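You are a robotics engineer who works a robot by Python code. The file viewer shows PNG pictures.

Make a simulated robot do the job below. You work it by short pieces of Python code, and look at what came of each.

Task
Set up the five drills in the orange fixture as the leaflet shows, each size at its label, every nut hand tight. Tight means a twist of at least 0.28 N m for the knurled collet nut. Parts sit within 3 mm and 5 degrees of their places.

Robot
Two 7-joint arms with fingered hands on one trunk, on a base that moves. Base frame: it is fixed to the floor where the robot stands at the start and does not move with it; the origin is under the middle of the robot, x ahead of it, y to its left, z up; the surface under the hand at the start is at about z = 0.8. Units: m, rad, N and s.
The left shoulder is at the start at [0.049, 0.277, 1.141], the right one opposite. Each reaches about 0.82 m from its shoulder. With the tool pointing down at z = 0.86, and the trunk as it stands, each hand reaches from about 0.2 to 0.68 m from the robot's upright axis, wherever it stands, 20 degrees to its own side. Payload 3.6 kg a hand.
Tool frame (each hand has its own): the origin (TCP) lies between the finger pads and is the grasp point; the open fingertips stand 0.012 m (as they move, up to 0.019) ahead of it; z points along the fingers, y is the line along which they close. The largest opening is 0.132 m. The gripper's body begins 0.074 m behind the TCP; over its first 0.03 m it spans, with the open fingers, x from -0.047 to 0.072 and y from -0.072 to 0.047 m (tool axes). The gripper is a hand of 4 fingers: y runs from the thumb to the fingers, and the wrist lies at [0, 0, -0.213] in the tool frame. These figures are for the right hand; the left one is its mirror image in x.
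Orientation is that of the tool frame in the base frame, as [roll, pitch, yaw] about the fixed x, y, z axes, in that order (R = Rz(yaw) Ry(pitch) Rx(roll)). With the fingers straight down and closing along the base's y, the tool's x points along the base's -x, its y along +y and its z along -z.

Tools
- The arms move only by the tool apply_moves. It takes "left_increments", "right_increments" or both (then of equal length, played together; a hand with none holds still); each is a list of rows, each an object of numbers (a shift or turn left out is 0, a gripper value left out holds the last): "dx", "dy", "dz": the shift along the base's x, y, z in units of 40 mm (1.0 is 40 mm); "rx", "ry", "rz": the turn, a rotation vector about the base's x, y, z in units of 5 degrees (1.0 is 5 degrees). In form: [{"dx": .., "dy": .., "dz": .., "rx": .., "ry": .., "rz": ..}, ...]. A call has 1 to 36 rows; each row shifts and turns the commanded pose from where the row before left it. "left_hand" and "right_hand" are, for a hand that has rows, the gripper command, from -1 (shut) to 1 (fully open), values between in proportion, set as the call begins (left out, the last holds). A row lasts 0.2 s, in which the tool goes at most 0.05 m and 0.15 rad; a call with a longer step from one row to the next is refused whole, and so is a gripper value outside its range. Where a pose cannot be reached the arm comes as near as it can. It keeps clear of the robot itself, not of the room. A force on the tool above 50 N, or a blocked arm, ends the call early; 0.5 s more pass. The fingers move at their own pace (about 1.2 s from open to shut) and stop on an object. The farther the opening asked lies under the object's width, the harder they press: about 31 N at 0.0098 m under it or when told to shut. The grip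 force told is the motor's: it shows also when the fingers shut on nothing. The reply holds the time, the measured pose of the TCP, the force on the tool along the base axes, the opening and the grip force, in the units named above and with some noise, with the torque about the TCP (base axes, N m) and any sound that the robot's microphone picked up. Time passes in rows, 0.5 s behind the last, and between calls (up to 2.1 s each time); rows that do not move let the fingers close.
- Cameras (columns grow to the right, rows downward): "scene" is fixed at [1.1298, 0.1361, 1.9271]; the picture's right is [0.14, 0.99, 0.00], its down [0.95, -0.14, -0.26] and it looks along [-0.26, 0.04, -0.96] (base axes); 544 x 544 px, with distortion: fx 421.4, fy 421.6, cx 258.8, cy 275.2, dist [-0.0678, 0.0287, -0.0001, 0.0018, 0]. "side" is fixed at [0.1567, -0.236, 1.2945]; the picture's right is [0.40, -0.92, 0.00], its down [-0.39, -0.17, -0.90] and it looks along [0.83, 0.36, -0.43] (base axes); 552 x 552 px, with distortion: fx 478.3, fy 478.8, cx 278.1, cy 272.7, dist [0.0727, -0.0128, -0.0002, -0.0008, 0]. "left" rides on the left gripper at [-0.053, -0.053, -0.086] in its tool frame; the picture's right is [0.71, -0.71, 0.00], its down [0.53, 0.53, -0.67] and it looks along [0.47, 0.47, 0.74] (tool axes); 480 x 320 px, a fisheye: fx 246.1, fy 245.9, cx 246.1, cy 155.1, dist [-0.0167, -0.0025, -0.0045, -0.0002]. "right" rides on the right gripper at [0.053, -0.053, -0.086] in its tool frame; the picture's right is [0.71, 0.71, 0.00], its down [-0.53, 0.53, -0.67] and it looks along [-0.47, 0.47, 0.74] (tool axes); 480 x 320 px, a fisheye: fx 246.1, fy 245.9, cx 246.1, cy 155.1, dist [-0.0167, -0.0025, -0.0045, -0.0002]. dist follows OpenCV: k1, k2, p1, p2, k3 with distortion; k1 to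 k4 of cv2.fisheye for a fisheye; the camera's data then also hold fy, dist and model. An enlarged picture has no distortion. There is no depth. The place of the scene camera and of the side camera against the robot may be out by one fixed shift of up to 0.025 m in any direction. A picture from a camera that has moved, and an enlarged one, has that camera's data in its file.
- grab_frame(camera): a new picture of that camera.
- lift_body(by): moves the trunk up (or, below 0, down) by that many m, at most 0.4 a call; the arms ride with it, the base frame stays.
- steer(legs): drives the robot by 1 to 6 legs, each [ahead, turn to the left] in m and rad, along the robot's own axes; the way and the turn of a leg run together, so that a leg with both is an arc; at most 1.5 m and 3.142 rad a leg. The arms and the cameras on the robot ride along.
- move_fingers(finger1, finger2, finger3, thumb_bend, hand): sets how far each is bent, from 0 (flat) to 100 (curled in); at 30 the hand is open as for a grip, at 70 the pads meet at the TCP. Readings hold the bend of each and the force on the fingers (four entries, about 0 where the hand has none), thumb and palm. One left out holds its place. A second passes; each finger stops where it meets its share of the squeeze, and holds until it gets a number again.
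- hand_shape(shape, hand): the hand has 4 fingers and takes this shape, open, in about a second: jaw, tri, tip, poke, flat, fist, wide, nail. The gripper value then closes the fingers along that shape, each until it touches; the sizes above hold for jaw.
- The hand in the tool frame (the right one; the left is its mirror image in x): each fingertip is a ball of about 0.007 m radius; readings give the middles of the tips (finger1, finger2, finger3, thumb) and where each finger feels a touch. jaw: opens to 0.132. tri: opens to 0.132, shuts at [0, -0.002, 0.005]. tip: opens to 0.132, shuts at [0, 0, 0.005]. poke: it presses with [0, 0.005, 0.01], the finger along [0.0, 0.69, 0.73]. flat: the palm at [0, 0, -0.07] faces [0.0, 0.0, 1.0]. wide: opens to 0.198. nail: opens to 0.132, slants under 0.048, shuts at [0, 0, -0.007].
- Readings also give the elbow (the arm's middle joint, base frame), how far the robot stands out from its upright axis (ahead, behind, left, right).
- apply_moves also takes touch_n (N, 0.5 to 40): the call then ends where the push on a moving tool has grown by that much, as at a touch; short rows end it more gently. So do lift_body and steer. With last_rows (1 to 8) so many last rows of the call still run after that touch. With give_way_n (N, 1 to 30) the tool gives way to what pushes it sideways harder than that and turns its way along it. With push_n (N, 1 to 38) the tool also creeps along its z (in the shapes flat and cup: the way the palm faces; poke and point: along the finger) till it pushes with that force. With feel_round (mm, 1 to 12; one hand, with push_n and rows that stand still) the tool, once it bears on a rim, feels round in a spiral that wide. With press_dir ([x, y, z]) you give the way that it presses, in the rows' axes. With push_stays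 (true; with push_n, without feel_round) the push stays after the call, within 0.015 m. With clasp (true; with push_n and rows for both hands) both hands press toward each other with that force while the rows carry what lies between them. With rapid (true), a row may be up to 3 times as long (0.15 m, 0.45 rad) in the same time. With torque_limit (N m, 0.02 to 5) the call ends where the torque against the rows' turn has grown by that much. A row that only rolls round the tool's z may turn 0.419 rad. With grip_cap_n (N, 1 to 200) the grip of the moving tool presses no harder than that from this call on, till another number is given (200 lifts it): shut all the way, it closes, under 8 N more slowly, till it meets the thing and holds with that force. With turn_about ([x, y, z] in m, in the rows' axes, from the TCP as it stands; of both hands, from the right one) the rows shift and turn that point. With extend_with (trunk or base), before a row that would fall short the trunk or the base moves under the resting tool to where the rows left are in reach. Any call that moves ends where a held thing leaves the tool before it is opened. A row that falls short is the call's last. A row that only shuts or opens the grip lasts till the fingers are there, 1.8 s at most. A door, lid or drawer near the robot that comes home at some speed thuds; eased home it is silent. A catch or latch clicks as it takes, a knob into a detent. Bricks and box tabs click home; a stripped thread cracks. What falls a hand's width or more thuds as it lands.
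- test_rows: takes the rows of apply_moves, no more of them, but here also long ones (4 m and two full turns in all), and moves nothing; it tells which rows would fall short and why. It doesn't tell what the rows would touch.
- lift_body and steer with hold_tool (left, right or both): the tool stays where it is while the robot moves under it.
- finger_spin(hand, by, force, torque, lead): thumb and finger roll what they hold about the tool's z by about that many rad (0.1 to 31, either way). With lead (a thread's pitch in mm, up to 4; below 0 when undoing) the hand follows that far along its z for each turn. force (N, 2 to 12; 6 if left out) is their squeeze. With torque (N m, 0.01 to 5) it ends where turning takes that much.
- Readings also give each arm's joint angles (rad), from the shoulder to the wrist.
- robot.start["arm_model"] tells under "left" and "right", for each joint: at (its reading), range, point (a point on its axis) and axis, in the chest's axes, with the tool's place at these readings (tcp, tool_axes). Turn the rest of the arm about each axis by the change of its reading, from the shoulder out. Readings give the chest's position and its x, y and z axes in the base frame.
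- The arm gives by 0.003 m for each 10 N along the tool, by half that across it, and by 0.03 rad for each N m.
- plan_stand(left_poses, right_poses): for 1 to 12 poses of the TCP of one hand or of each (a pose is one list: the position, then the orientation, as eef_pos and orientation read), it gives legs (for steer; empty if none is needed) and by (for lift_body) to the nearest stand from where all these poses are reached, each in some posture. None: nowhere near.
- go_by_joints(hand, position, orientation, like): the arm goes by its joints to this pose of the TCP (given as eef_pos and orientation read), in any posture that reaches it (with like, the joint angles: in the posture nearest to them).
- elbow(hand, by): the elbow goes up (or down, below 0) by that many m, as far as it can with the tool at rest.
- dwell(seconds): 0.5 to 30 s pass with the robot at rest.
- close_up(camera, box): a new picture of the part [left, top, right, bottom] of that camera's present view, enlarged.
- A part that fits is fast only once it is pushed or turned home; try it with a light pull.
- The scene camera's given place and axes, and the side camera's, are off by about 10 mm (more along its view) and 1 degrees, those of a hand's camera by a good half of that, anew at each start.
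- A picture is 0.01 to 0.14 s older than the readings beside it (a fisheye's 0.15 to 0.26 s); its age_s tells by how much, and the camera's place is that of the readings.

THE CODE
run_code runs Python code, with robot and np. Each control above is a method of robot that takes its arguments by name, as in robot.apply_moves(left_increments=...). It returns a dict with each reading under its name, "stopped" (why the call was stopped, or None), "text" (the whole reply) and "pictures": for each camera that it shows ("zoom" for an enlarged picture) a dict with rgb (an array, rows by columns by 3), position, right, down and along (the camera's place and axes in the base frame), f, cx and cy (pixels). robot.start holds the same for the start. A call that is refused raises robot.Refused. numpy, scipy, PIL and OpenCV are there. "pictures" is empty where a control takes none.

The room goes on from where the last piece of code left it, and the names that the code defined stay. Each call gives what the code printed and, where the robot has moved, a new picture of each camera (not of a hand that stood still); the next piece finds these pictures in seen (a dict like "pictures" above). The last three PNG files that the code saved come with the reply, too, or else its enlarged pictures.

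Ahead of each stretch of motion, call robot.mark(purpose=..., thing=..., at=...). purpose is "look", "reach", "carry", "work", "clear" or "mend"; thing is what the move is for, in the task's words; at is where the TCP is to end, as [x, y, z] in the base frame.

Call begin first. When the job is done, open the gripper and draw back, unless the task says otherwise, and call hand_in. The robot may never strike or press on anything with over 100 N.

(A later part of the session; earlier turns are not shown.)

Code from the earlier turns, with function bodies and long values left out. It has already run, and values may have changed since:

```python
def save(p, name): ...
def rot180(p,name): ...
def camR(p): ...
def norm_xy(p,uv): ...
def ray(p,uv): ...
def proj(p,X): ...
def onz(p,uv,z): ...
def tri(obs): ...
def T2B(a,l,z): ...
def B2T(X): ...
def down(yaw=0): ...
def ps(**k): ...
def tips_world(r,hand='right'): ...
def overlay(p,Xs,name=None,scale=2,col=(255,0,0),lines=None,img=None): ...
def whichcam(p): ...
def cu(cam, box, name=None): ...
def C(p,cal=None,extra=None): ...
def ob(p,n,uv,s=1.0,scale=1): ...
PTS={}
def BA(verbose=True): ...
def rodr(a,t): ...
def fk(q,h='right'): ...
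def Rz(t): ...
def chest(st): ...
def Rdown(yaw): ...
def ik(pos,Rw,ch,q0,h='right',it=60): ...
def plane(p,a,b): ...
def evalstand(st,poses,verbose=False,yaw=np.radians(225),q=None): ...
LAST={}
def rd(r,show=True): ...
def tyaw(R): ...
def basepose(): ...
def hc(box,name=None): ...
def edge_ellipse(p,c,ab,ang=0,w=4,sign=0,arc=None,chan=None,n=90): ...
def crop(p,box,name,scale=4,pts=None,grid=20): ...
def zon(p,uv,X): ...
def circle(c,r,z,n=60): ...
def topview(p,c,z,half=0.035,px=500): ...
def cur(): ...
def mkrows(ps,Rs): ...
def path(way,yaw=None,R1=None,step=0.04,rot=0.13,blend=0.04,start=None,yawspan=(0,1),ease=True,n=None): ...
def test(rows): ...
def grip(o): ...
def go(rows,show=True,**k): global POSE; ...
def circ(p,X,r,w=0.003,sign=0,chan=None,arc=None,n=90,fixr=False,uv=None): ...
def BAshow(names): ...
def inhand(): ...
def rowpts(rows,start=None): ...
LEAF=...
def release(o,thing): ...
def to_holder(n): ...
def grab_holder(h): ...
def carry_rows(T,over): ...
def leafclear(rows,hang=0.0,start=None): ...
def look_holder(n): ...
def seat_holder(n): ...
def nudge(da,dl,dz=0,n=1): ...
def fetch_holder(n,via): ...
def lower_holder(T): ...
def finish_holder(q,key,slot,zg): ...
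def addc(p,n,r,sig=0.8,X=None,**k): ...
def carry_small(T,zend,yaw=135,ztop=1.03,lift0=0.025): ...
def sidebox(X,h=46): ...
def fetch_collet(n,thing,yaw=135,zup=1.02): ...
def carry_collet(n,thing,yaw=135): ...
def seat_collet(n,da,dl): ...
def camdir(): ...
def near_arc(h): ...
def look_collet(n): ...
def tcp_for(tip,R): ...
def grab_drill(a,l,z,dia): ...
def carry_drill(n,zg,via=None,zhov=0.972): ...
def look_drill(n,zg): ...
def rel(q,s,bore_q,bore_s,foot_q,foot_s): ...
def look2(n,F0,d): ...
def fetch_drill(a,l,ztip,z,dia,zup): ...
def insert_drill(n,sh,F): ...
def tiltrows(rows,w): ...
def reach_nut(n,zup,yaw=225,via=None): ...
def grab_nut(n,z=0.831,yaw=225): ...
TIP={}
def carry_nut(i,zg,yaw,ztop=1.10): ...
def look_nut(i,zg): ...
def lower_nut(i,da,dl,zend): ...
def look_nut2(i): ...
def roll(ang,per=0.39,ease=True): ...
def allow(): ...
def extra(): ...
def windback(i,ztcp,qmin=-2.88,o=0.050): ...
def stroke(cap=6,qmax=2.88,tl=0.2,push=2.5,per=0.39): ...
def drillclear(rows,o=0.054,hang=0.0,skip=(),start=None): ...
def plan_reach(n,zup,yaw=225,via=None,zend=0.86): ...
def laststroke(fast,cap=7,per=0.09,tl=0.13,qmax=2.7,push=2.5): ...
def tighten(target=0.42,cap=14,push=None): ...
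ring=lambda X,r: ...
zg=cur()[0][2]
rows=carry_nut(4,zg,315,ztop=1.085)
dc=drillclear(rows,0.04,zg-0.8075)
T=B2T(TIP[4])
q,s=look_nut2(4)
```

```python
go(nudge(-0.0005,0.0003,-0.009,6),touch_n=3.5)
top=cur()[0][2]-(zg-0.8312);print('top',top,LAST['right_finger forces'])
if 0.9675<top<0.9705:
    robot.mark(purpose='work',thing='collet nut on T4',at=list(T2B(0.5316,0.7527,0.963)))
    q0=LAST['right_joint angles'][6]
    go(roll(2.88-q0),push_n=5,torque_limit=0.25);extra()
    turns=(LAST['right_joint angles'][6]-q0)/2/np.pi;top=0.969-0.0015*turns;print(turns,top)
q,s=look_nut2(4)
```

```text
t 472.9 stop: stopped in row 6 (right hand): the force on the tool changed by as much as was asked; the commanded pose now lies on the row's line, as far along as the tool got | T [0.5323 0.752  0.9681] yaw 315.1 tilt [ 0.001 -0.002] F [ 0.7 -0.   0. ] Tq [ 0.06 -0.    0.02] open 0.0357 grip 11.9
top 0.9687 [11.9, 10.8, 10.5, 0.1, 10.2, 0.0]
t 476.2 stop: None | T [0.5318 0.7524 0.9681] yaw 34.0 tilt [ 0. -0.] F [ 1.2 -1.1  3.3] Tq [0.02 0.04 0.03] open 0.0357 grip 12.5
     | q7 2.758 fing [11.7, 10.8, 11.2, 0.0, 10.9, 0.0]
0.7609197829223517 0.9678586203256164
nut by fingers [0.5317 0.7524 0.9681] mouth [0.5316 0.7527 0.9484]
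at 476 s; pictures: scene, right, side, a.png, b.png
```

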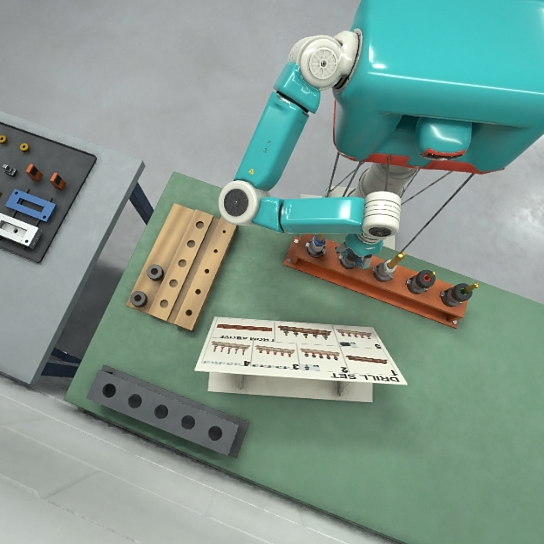

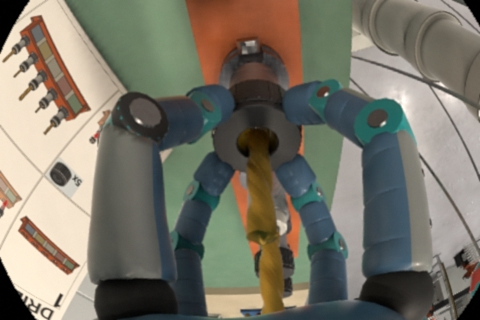

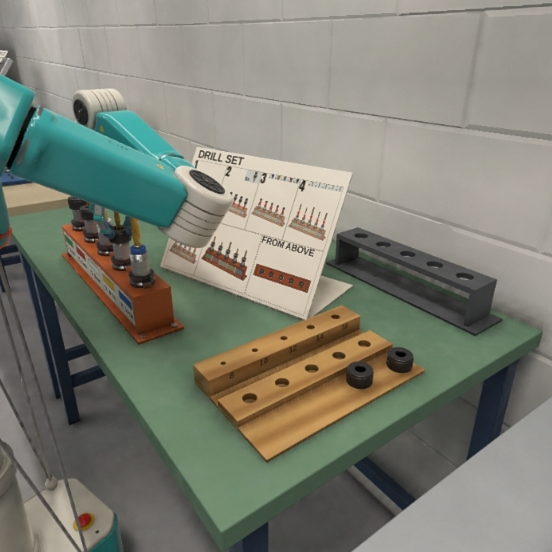

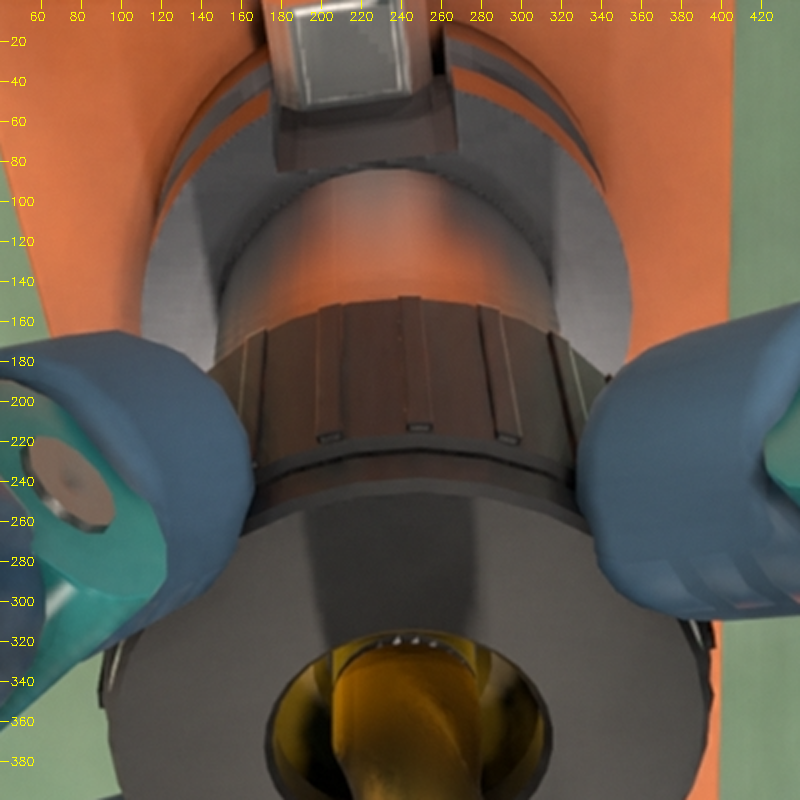

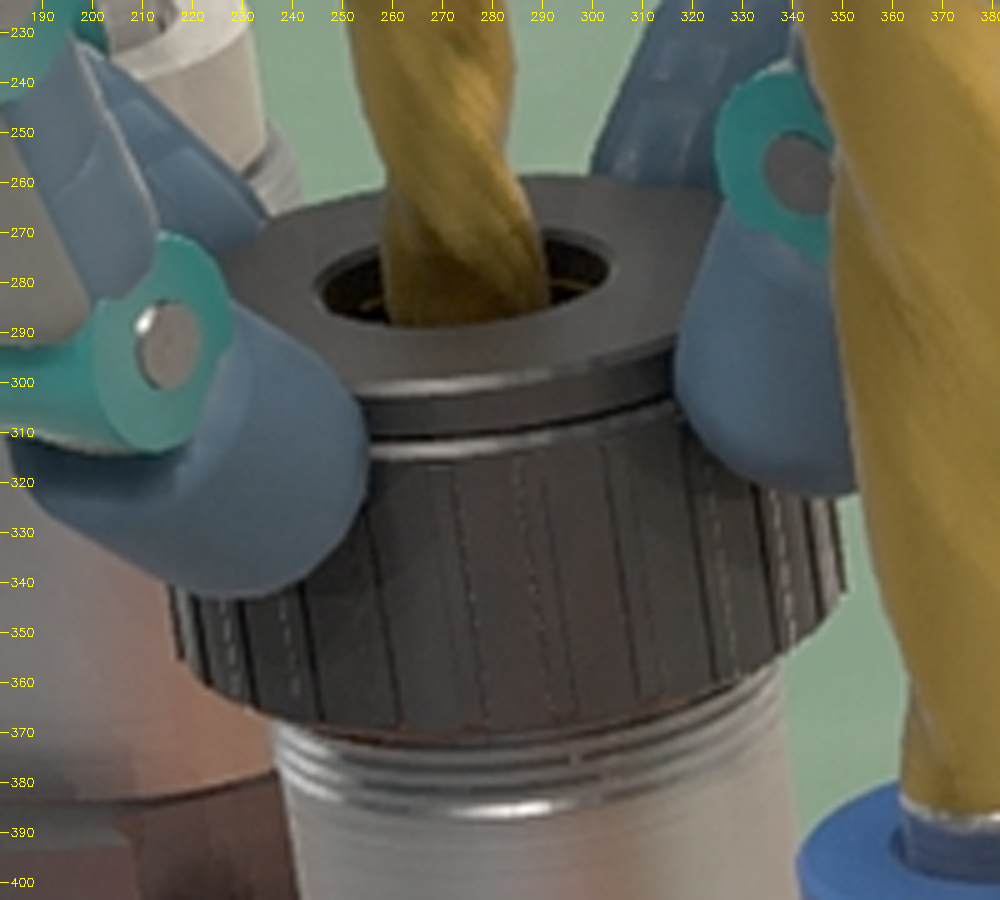

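```python
E=B2T(LAST['right_elbow']);print(E,np.linalg.norm(LEAF-E,axis=1).min(),LAST['right_joint angles'],allow())
print(LEAF.min(0),LEAF.max(0))
```

```text
[0.5606 0.4839 1.0732] 0.31211496033668085 [0.873, 0.578, -0.848, 2.182, -1.957, 1.995, 2.758] [0.175, -5.934]
[0.655 0.474 0.805] [0.924 0.922 1.068]
at 476 s; pictures: none, as the robot has not moved
```

```python
def fore():
    E=np.array(LAST['right_elbow']);p,R=cur();W=p+R@[0,0,-0.213];P=np.array([E+(W-E)*t for t in np.linspace(0,1,30)])
    d=min(np.linalg.norm(P-TIP[i],axis=1).min() for i in TIP);print('   elbow',B2T(E),'forearm axis to tips %.3f'%d,'leaf %.3f'%np.linalg.norm(LEAF-B2T(E),axis=1).min());return d
windback(4,top+0.001);fore()
t=stroke();turns+=t;top-=0.0015*t;print(turns,top,cur()[0][2]-top);fore()
q,s=look_nut2(4)
```

```text
t 481.5 stop: None | T [0.5314 0.7529 0.9647] yaw 357.6 tilt [-0.    -0.007] F [ 0.1 -0.3  0.1] Tq [-0.05 -0.01  0.  ] open 0.0488 grip 0.0
   elbow [0.6026 0.4774 1.2273] forearm axis to tips 0.158 leaf 0.357
   grip [3.3, 4.6, 4.4, 0.0, 4.4, 0.1] [0.0001 0.0005 0.    ] 0.0357
t 486.4 stop: None | T [0.532  0.7532 0.9643] yaw 35.6 tilt [-0.003 -0.004] F [1.9 0.4 2.6] Tq [-0.01 -0.06  0.03] open 0.0367 grip 4.7
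     | q7 2.787 fing [4.8, 5.9, 6.5, 0.1, 6.0, 0.1]
1.6402508435050736 0.9665396237347423 -0.002239623734742291
   elbow [0.5774 0.4766 1.1175] forearm axis to tips 0.123 leaf 0.322
nut by fingers [0.5314 0.7533 0.9643] mouth [0.5316 0.7527 0.9484]
at 486 s; pictures: scene, right, side, a.png, b.png
```

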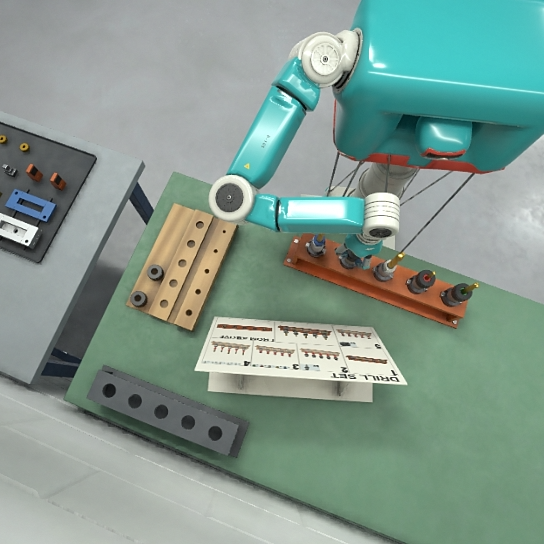

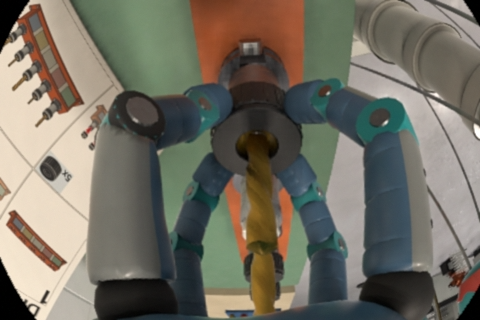

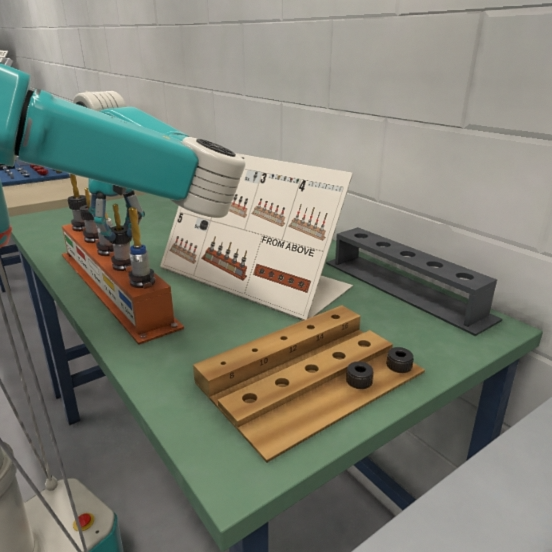

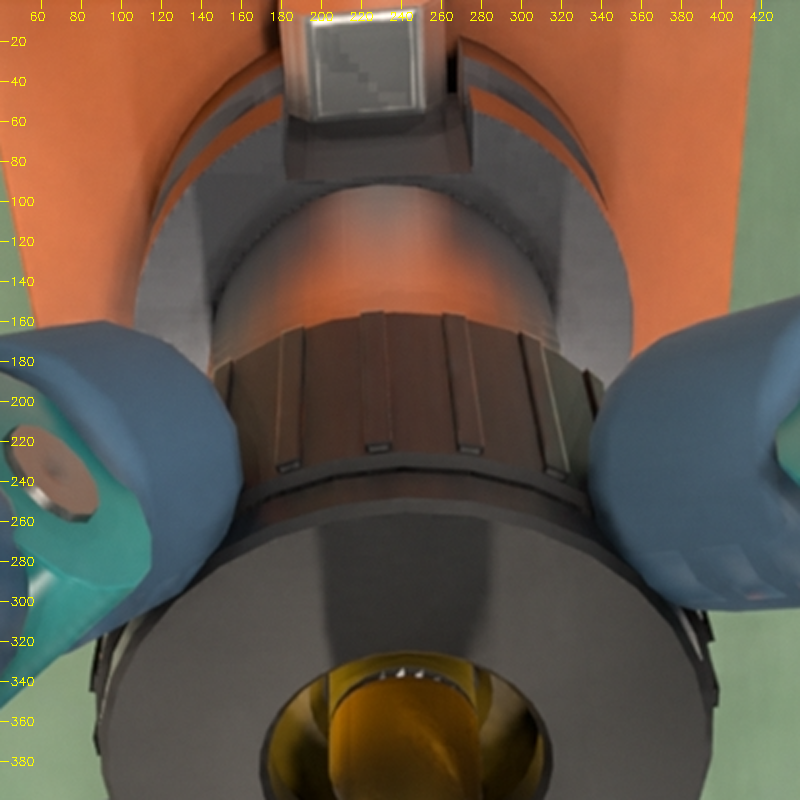

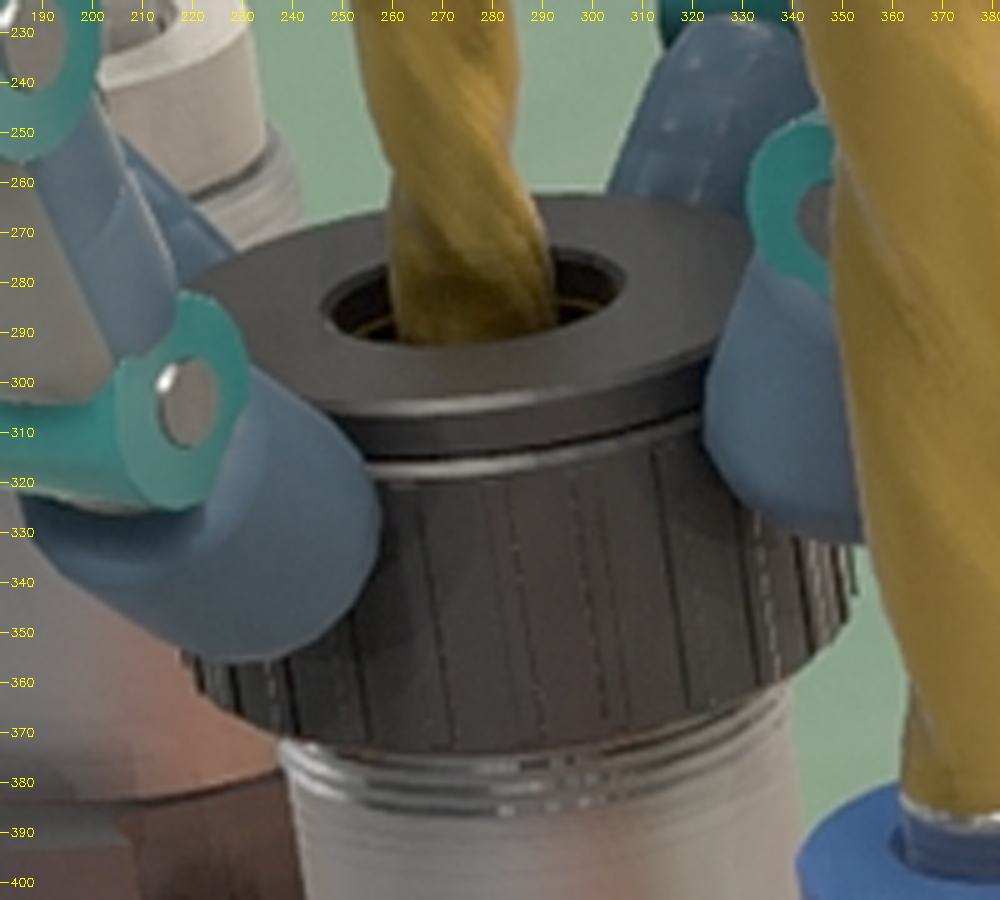

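```python
for k in range(2):
    windback(4,top+0.002);assert cur()[0][2]>0.961
    t=stroke();turns+=t;top-=0.0015*t;print(turns,top,cur()[0][2]-top)
    if LAST['stopped'] or fore()<0.09: break
q,s=look_nut2(4)
```

```text
t 491.0 stop: None | T [0.5322 0.7529 0.9672] yaw 0.0 tilt [ 0.    -0.008] F [-0.3 -0.2  0.4] Tq [-0.    0.02 -0.03] open 0.0503 grip 0.0
   grip [3.8, 4.9, 5.1, 0.0, 5.3, 0.0] [-0.0005  0.0002  0.    ] 0.0374
t 496.1 stop: None | T [0.531  0.7532 0.9655] yaw 35.3 tilt [-0.    -0.007] F [ 1.4 -0.1  2.4] Tq [-0.01 -0.04  0.  ] open 0.0378 grip 6.0
     | q7 2.787 fing [4.7, 5.1, 6.0, 0.0, 5.4, 0.0]
2.527380496299298 0.965208929255551 0.0002910707444490068
   elbow [0.5785 0.4767 1.1128] forearm axis to tips 0.121 leaf 0.319
t 500.6 stop: None | T [0.5312 0.755  0.9677] yaw 0.3 tilt [ 0.001 -0.008] F [-0.9 -0.6 -0.3] Tq [ 0.   -0.02  0.02] open 0.0511 grip 0.0
   grip [2.7, 3.8, 3.8, 0.0, 4.5, 0.0] [-0.0004 -0.0009  0.    ] 0.037
t 505.8 stop: None | T [0.5315 0.7542 0.9666] yaw 35.6 tilt [-0.001 -0.005] F [1.8 0.3 1.7] Tq [-0.   -0.07  0.03] open 0.0366 grip 5.4
     | q7 2.794 fing [3.9, 5.3, 5.5, 0.0, 5.4, 0.1]
3.414350994150431 0.9638784735087743 0.002721526491225701
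   elbow [0.5824 0.4738 1.1234] forearm axis to tips 0.127 leaf 0.322
nut by fingers [0.5318 0.7536 0.9666] mouth [0.5316 0.7527 0.9484]
at 506 s; pictures: scene, side, a.png, b.png
```

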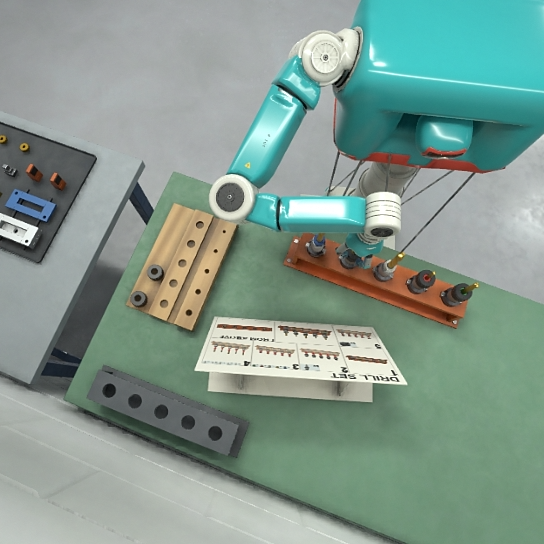

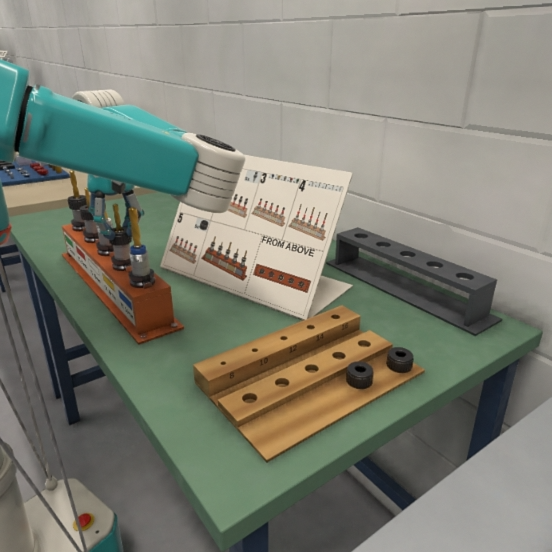

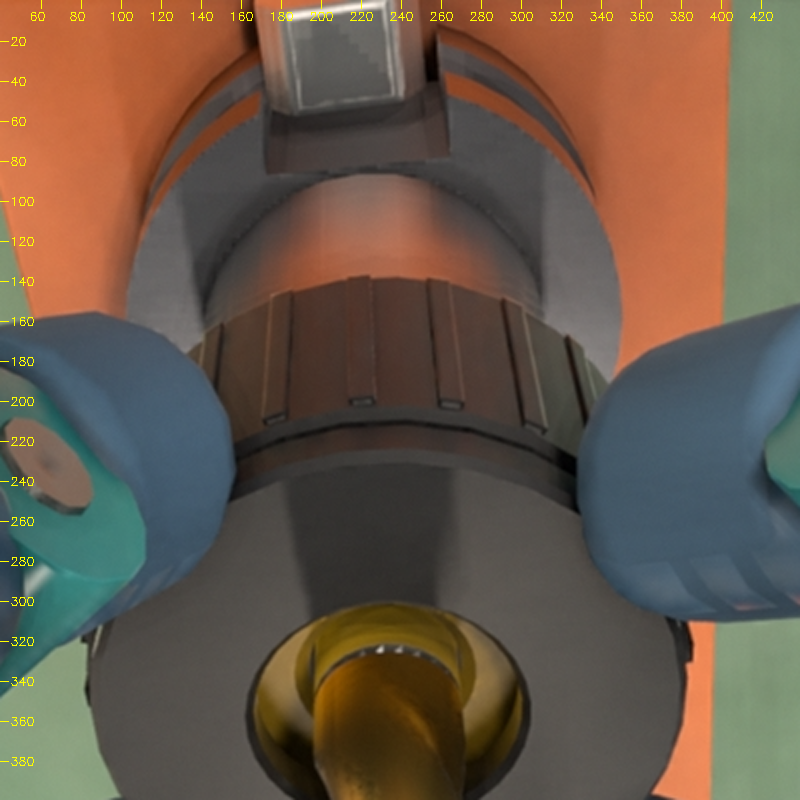

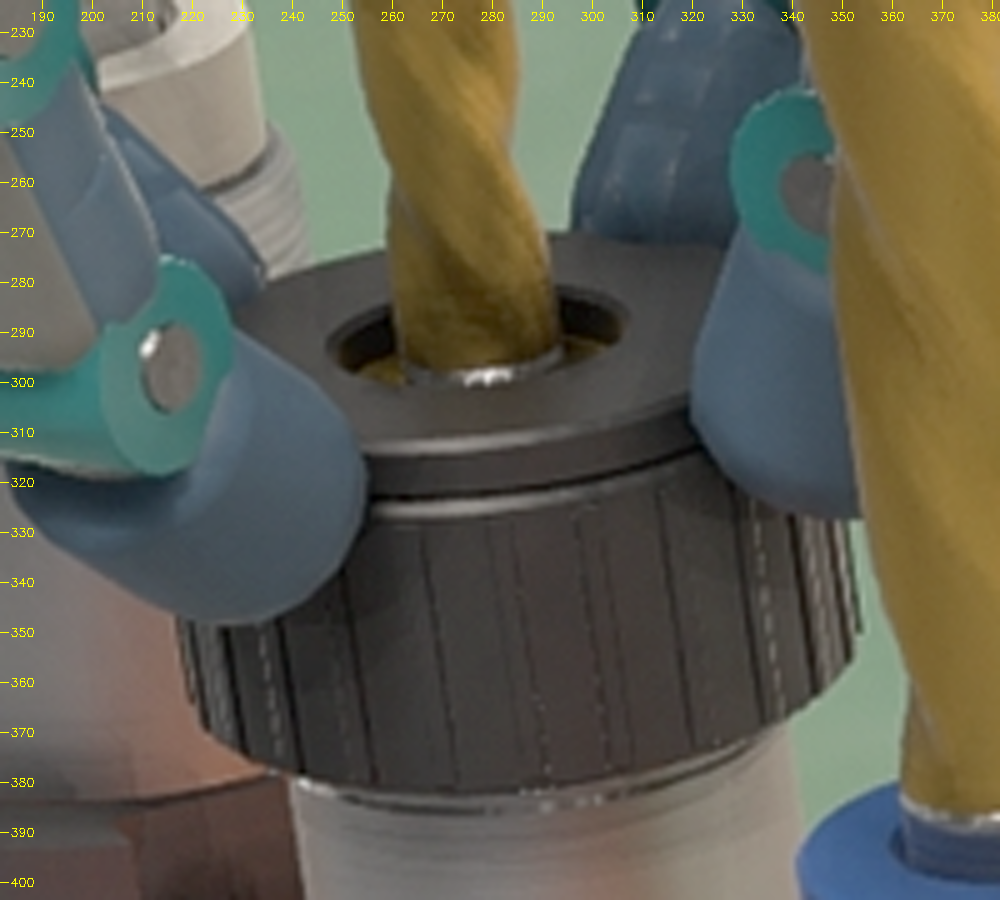

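```python
windback(4,top+0.0005,qmin=-2.75);assert cur()[0][2]>0.961
t=laststroke(3.0,cap=12,per=0.08,tl=0.22,qmax=2.6);turns+=t;top-=0.0015*t;print(turns,top,cur()[0][2]-top);fore()
q,s=look_nut2(4)
```

```text
t 510.2 stop: None | T [0.5308 0.7536 0.9657] yaw 353.3 tilt [ 0.002 -0.012] F [0.5 0.3 0.2] Tq [ 0.01 -0.02  0.02] open 0.0501 grip 0.0
   grip [6.6, 6.9, 9.6, 0.0, 7.4, 0.0] [-0.0008 -0.0014  0.    ] 0.0369 [-0.06, -0.02, 0.03]
t 517.9 stop: stopped in row 24 (right hand): the torque grew by the amount asked; the commanded pose is now the measured one | T [0.5313 0.7534 0.9644] yaw 118.7 tilt [ 0.013 -0.021] F [ 2.2 -1.   3.5] Tq [0.04 0.01 0.15] open 0.0359 grip 12.2
    stopped in row 24 (right hand): the torque grew by the amount asked; the commanded pose is now the measured one | q7 1.391 fing [11.0, 10.8, 11.7, 0.0, 11.3, 0.0]
4.057655274127872 0.9629135170888081 0.001486482911191911
   elbow [0.5924 0.4784 1.1522] forearm axis to tips 0.136 leaf 0.327
nut by fingers [0.5322 0.7529 0.9644] mouth [0.5316 0.7527 0.9484]
at 518 s; pictures: scene, right, side, a.png, b.png
```

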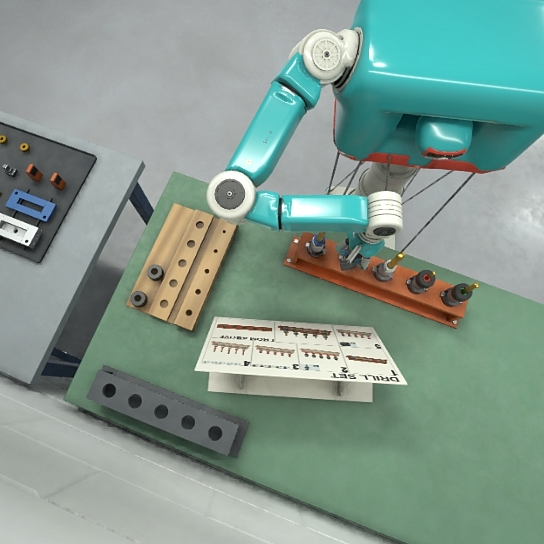

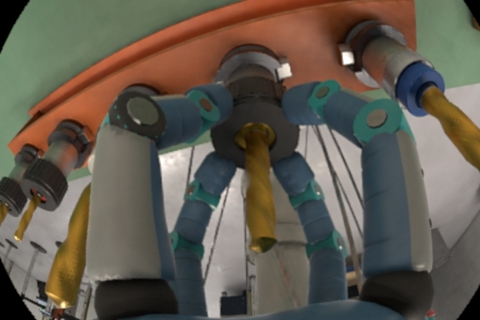

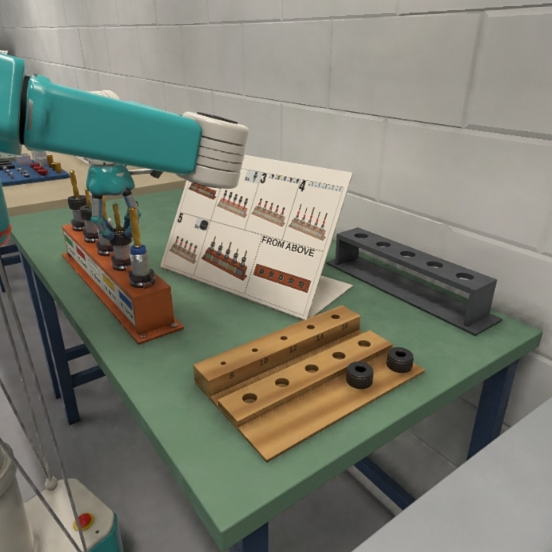

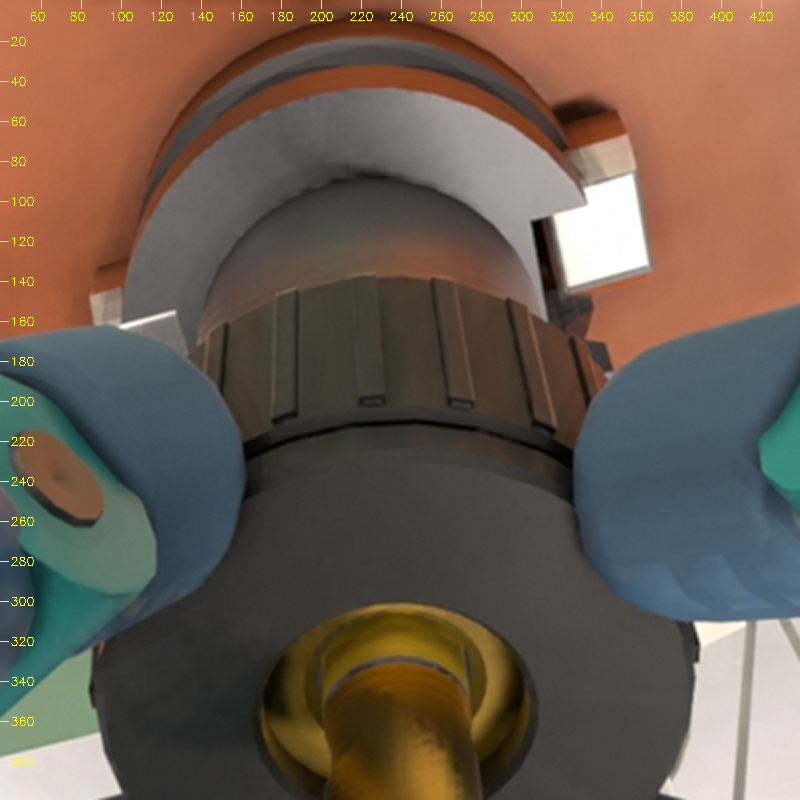

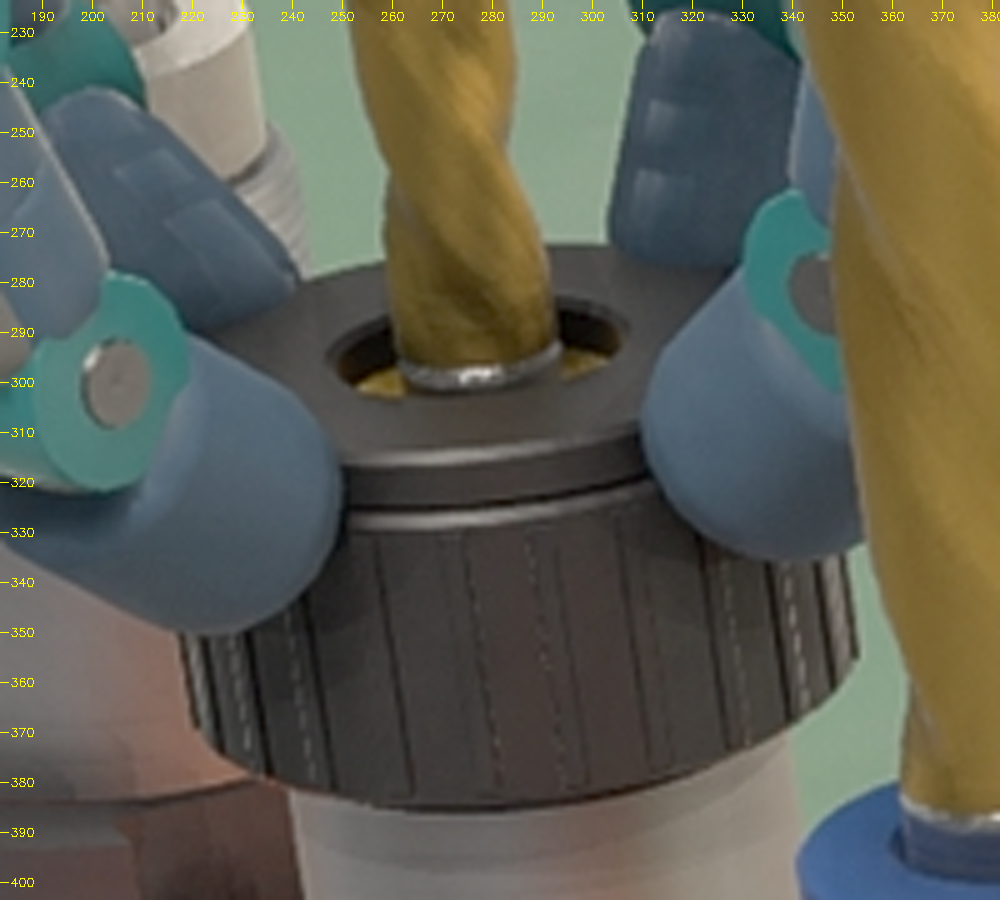

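```python
def vroll(ang,per):
    n=max(1,int(np.ceil(abs(ang)/per)));return [dict(rz=float(-ang/n/np.radians(5))) for i in range(n)]
t0=LAST['right_ft_torque'][2]
go(vroll(0.7,0.02),grip_cap_n=14,torque_limit=0.44-t0);extra()
if LAST['stopped']: go(vroll(0.035,0.018)+[{}]);extra()
q,s=look_nut2(4)
```

```text
t 523.8 stop: stopped in row 11 (right hand): the torque grew by the amount asked; the commanded pose is now the measured one | T [0.5312 0.7533 0.9642] yaw 107.8 tilt [ 0.009 -0.017] F [ 1.9 -1.1  1.7] Tq [ 0.   -0.04  0.28] open 0.037 grip 14.2
    stopped in row 11 (right hand): the torque grew by the amount asked; the commanded pose is now the measured one | q7 1.574 fing [13.1, 12.2, 13.1, 0.1, 12.6, 0.0]
t 524.9 stop: None | T [0.5312 0.7531 0.9642] yaw 106.0 tilt [ 0.011 -0.018] F [2.2 0.3 2.1] Tq [ 0.06 -0.    0.41] open 0.0369 grip 14.2
     | q7 1.602 fing [13.5, 12.3, 13.4, 0.0, 13.3, 0.1]
nut by fingers [0.5317 0.7533 0.9642] mouth [0.5316 0.7527 0.9484]
at 525 s; pictures: scene, right, side, a.png, b.png
```

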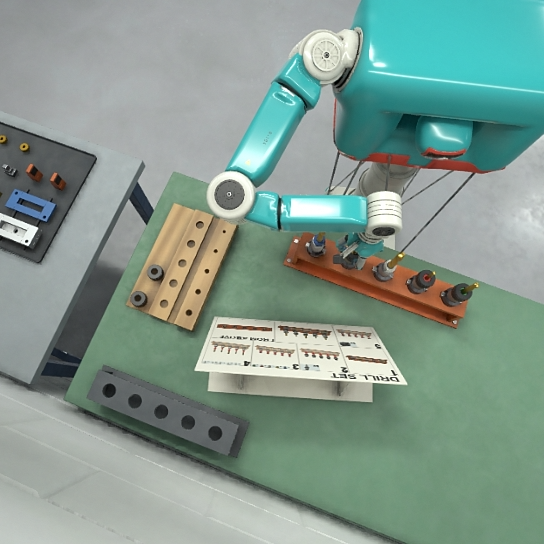

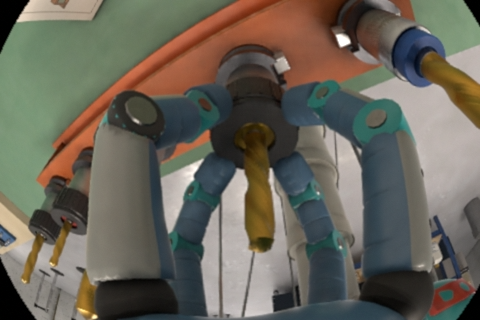

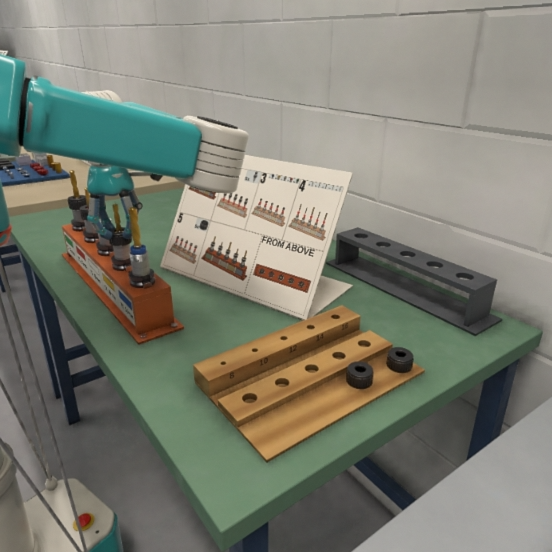

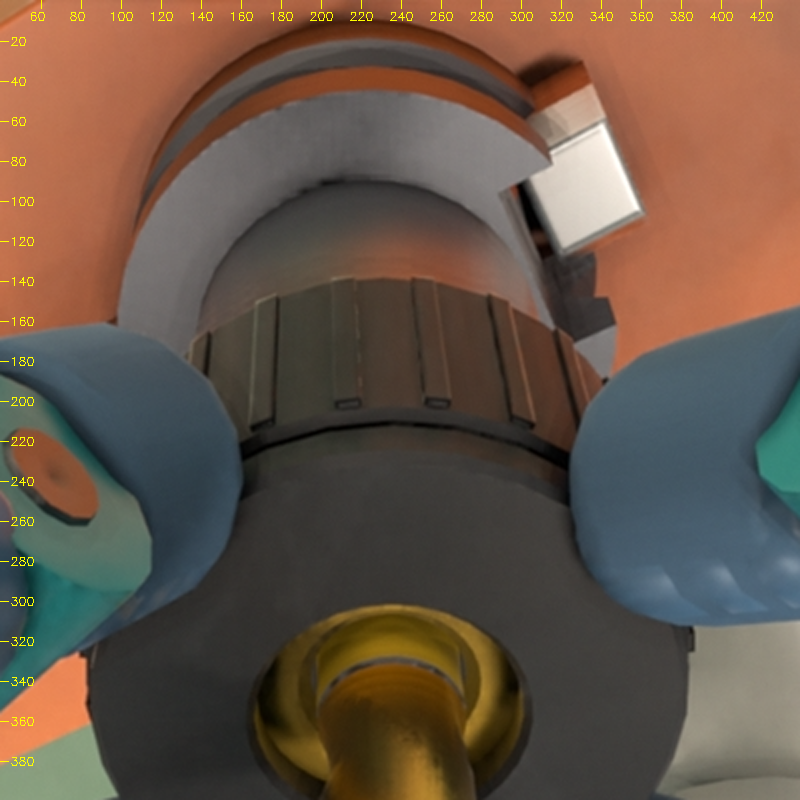

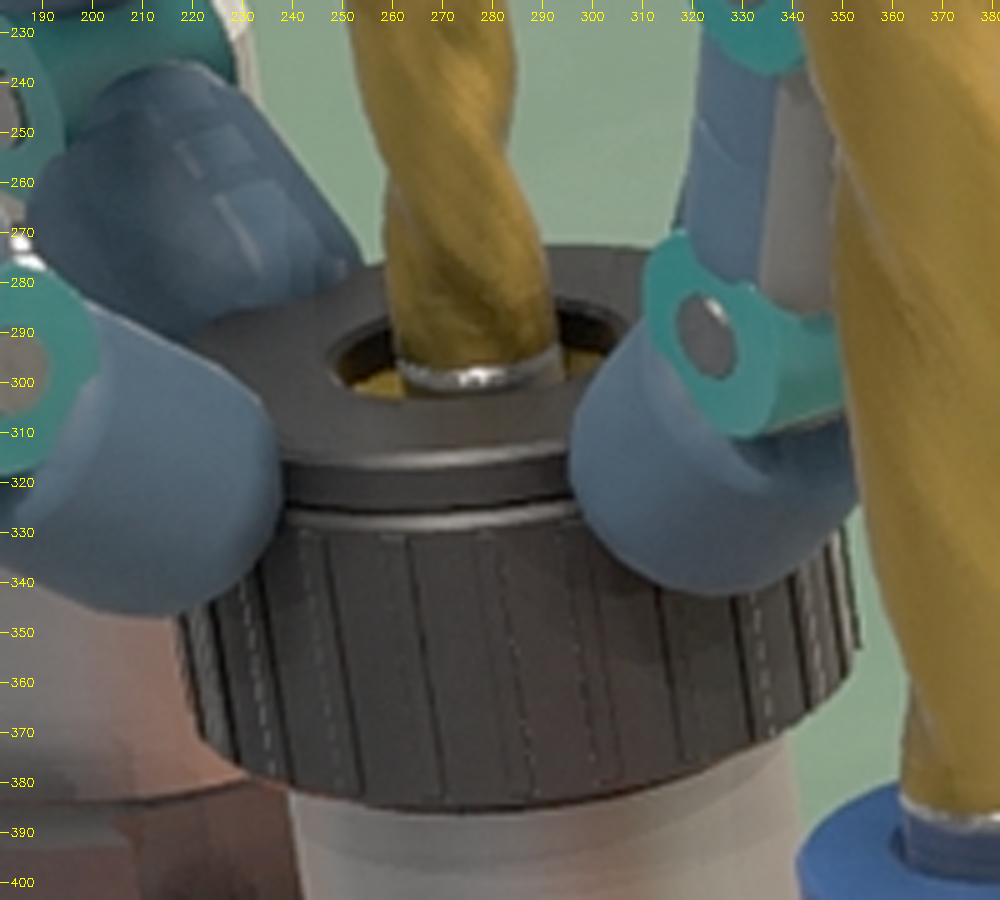

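```python
s0=s
go(vroll(0.03,0.015)+[{}]);extra()
q,s=look_nut2(4)
```

```text
t 526.0 stop: None | T [0.5312 0.7533 0.9644] yaw 104.4 tilt [ 0.009 -0.016] F [ 3.1 -0.9  2. ] Tq [ 0.01 -0.03  0.48] open 0.0361 grip 13.7
     | q7 1.63 fing [13.8, 12.5, 12.7, 0.0, 13.8, 0.1]
nut by fingers [0.5316 0.7535 0.9644] mouth [0.5316 0.7527 0.9484]
at 526 s; pictures: scene, side, a.png, b.png
```

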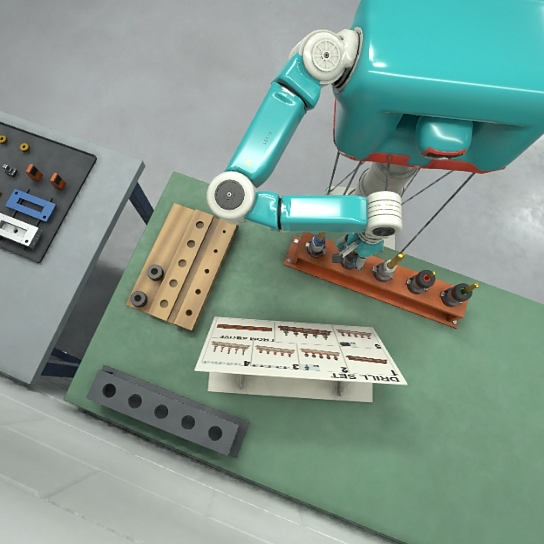

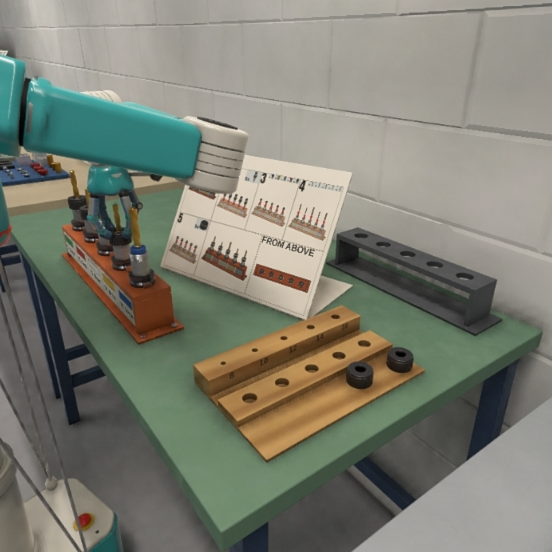

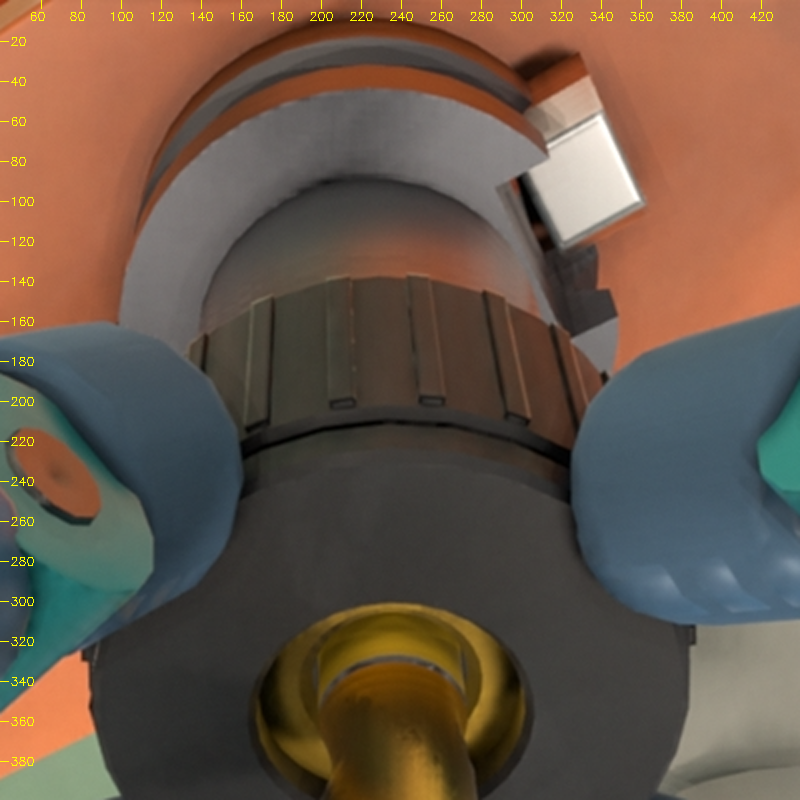

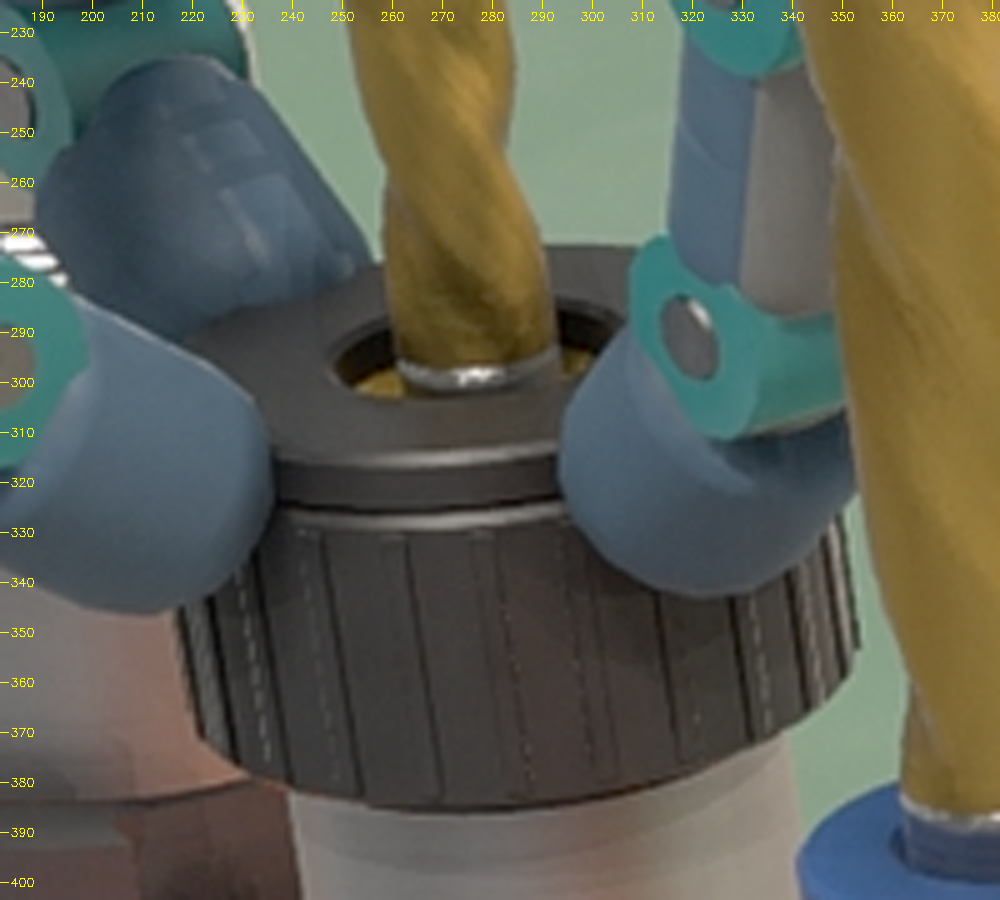

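```python
release(0.051,'collet nut on T4')
rows=plan_reach('n4',1.078,yaw=225,via=[(0.585,0.59,1.08)])
assert min(drillclear(rows,0.051).values())>0.01
cb=B2T(PTS['n4']);robot.mark(purpose='reach',thing='collet nut',at=list(T2B(cb[0],cb[1],0.8325)))
go(rows)
go(path([(cb[0],cb[1],0.848),(cb[0],cb[1],0.8327)],yaw=225,n=3,blend=0.006),touch_n=3)
print(cb,LAST['right_finger forces'])
```

```text
t 527.8 stop: None | T [0.5304 0.7533 0.963 ] yaw 104.4 tilt [ 0.008 -0.017] F [-0.1  0.3  0.2] Tq [0.02 0.   0.  ] open 0.0514 grip 0.0
24 rows: every row is in reach
right fingertips at the last pose, as now bent (base frame): [[0.805, -0.11, 0.827], [0.782, -0.149, 0.826], [0.743, -0.125, 0.826], [0.766, -0.086, 0.827]]
leaf 0.142 drills {1: 0.199, 2: 0.108, 3: 0.022, 4: 0.015, 5: 0.022}
t 533.6 stop: None | T [0.7301 0.2838 0.8618] yaw 223.8 tilt [0.001 0.002] F [ 0.5 -0.2 -0.4] Tq [0.   0.   0.01] open 0.0517 grip 0.0
t 535.2 stop: None | T [0.7296 0.2825 0.8344] yaw 225.5 tilt [-0.001  0.004] F [ 0.4 -0.   0.5] Tq [-0.01  0.03 -0.03] open 0.0517 grip 0.0
[0.7294 0.2827 0.8312] [0.0, 0.1, 0.0, 0.0, 0.0, 0.1]
at 535 s; pictures: scene, right, side
```

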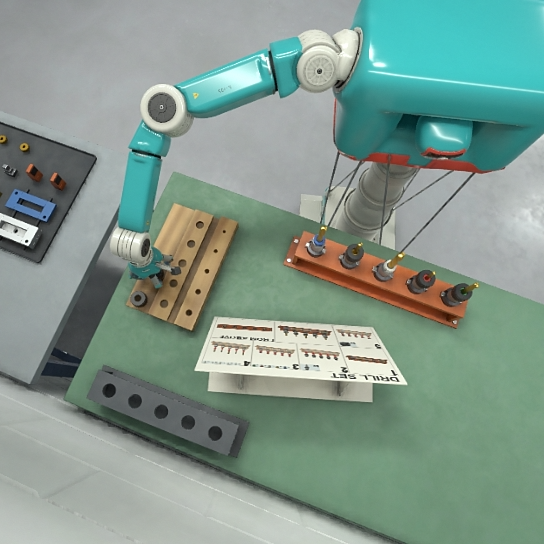

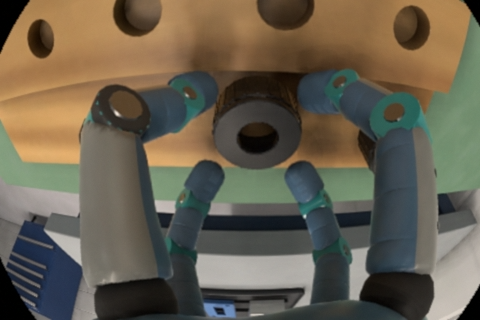

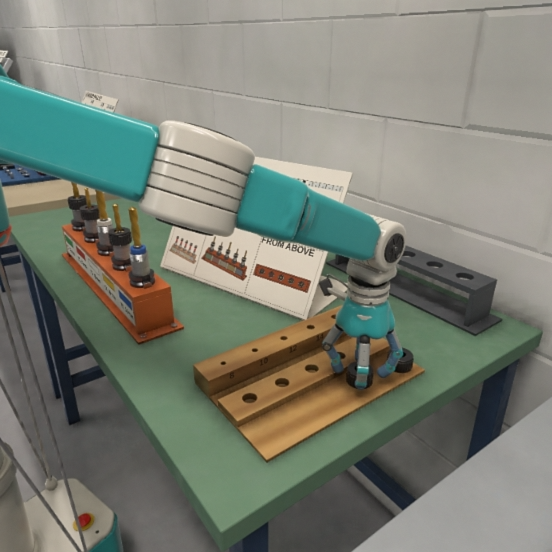

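```python
go(nudge(0,0,-0.0022))
if cur()[0][2]>0.8329: go(nudge(0,0,-0.001))
go([{},{}],right_hand=-1,grip_cap_n=11)
print(LAST['right_finger forces'],inhand(),LAST['right_touch'],LAST['right_fingertips'])
zg=cur()[0][2];print(zg)
q=hc([185,50,325,190]);crop(q,(40,20,440,440),'a.png',2)
```

```text
t 535.8 stop: None | T [0.7296 0.2819 0.8298] yaw 225.4 tilt [-0.001  0.004] F [0.2 0.3 0.2] Tq [0.01 0.02 0.03] open 0.0517 grip 0.0
t 537.1 stop: None | T [0.7295 0.2817 0.8296] yaw 225.4 tilt [-0.001  0.004] F [-0.   1.  -0.2] Tq [ 0.03  0.02 -0.03] open 0.0364 grip 7.5
[7.2, 6.5, 6.7, 0.0, 6.8, 0.0] [0.     0.0005 0.    ] [[0.0197, -0.0001, 0.0054], [-0.0001, 0.0205, 0.0052], [-0.0202, 0.0, 0.0046], [0.0001, -0.0196, 0.0044]] [[0.0242, -0.0001, 0.0048], [0.0003, 0.0246, 0.0055], [-0.0241, 0.0001, 0.005], [0.0005, -0.0237, 0.0054]]
0.8296
at 537 s; pictures: scene, right, side, a.png
```

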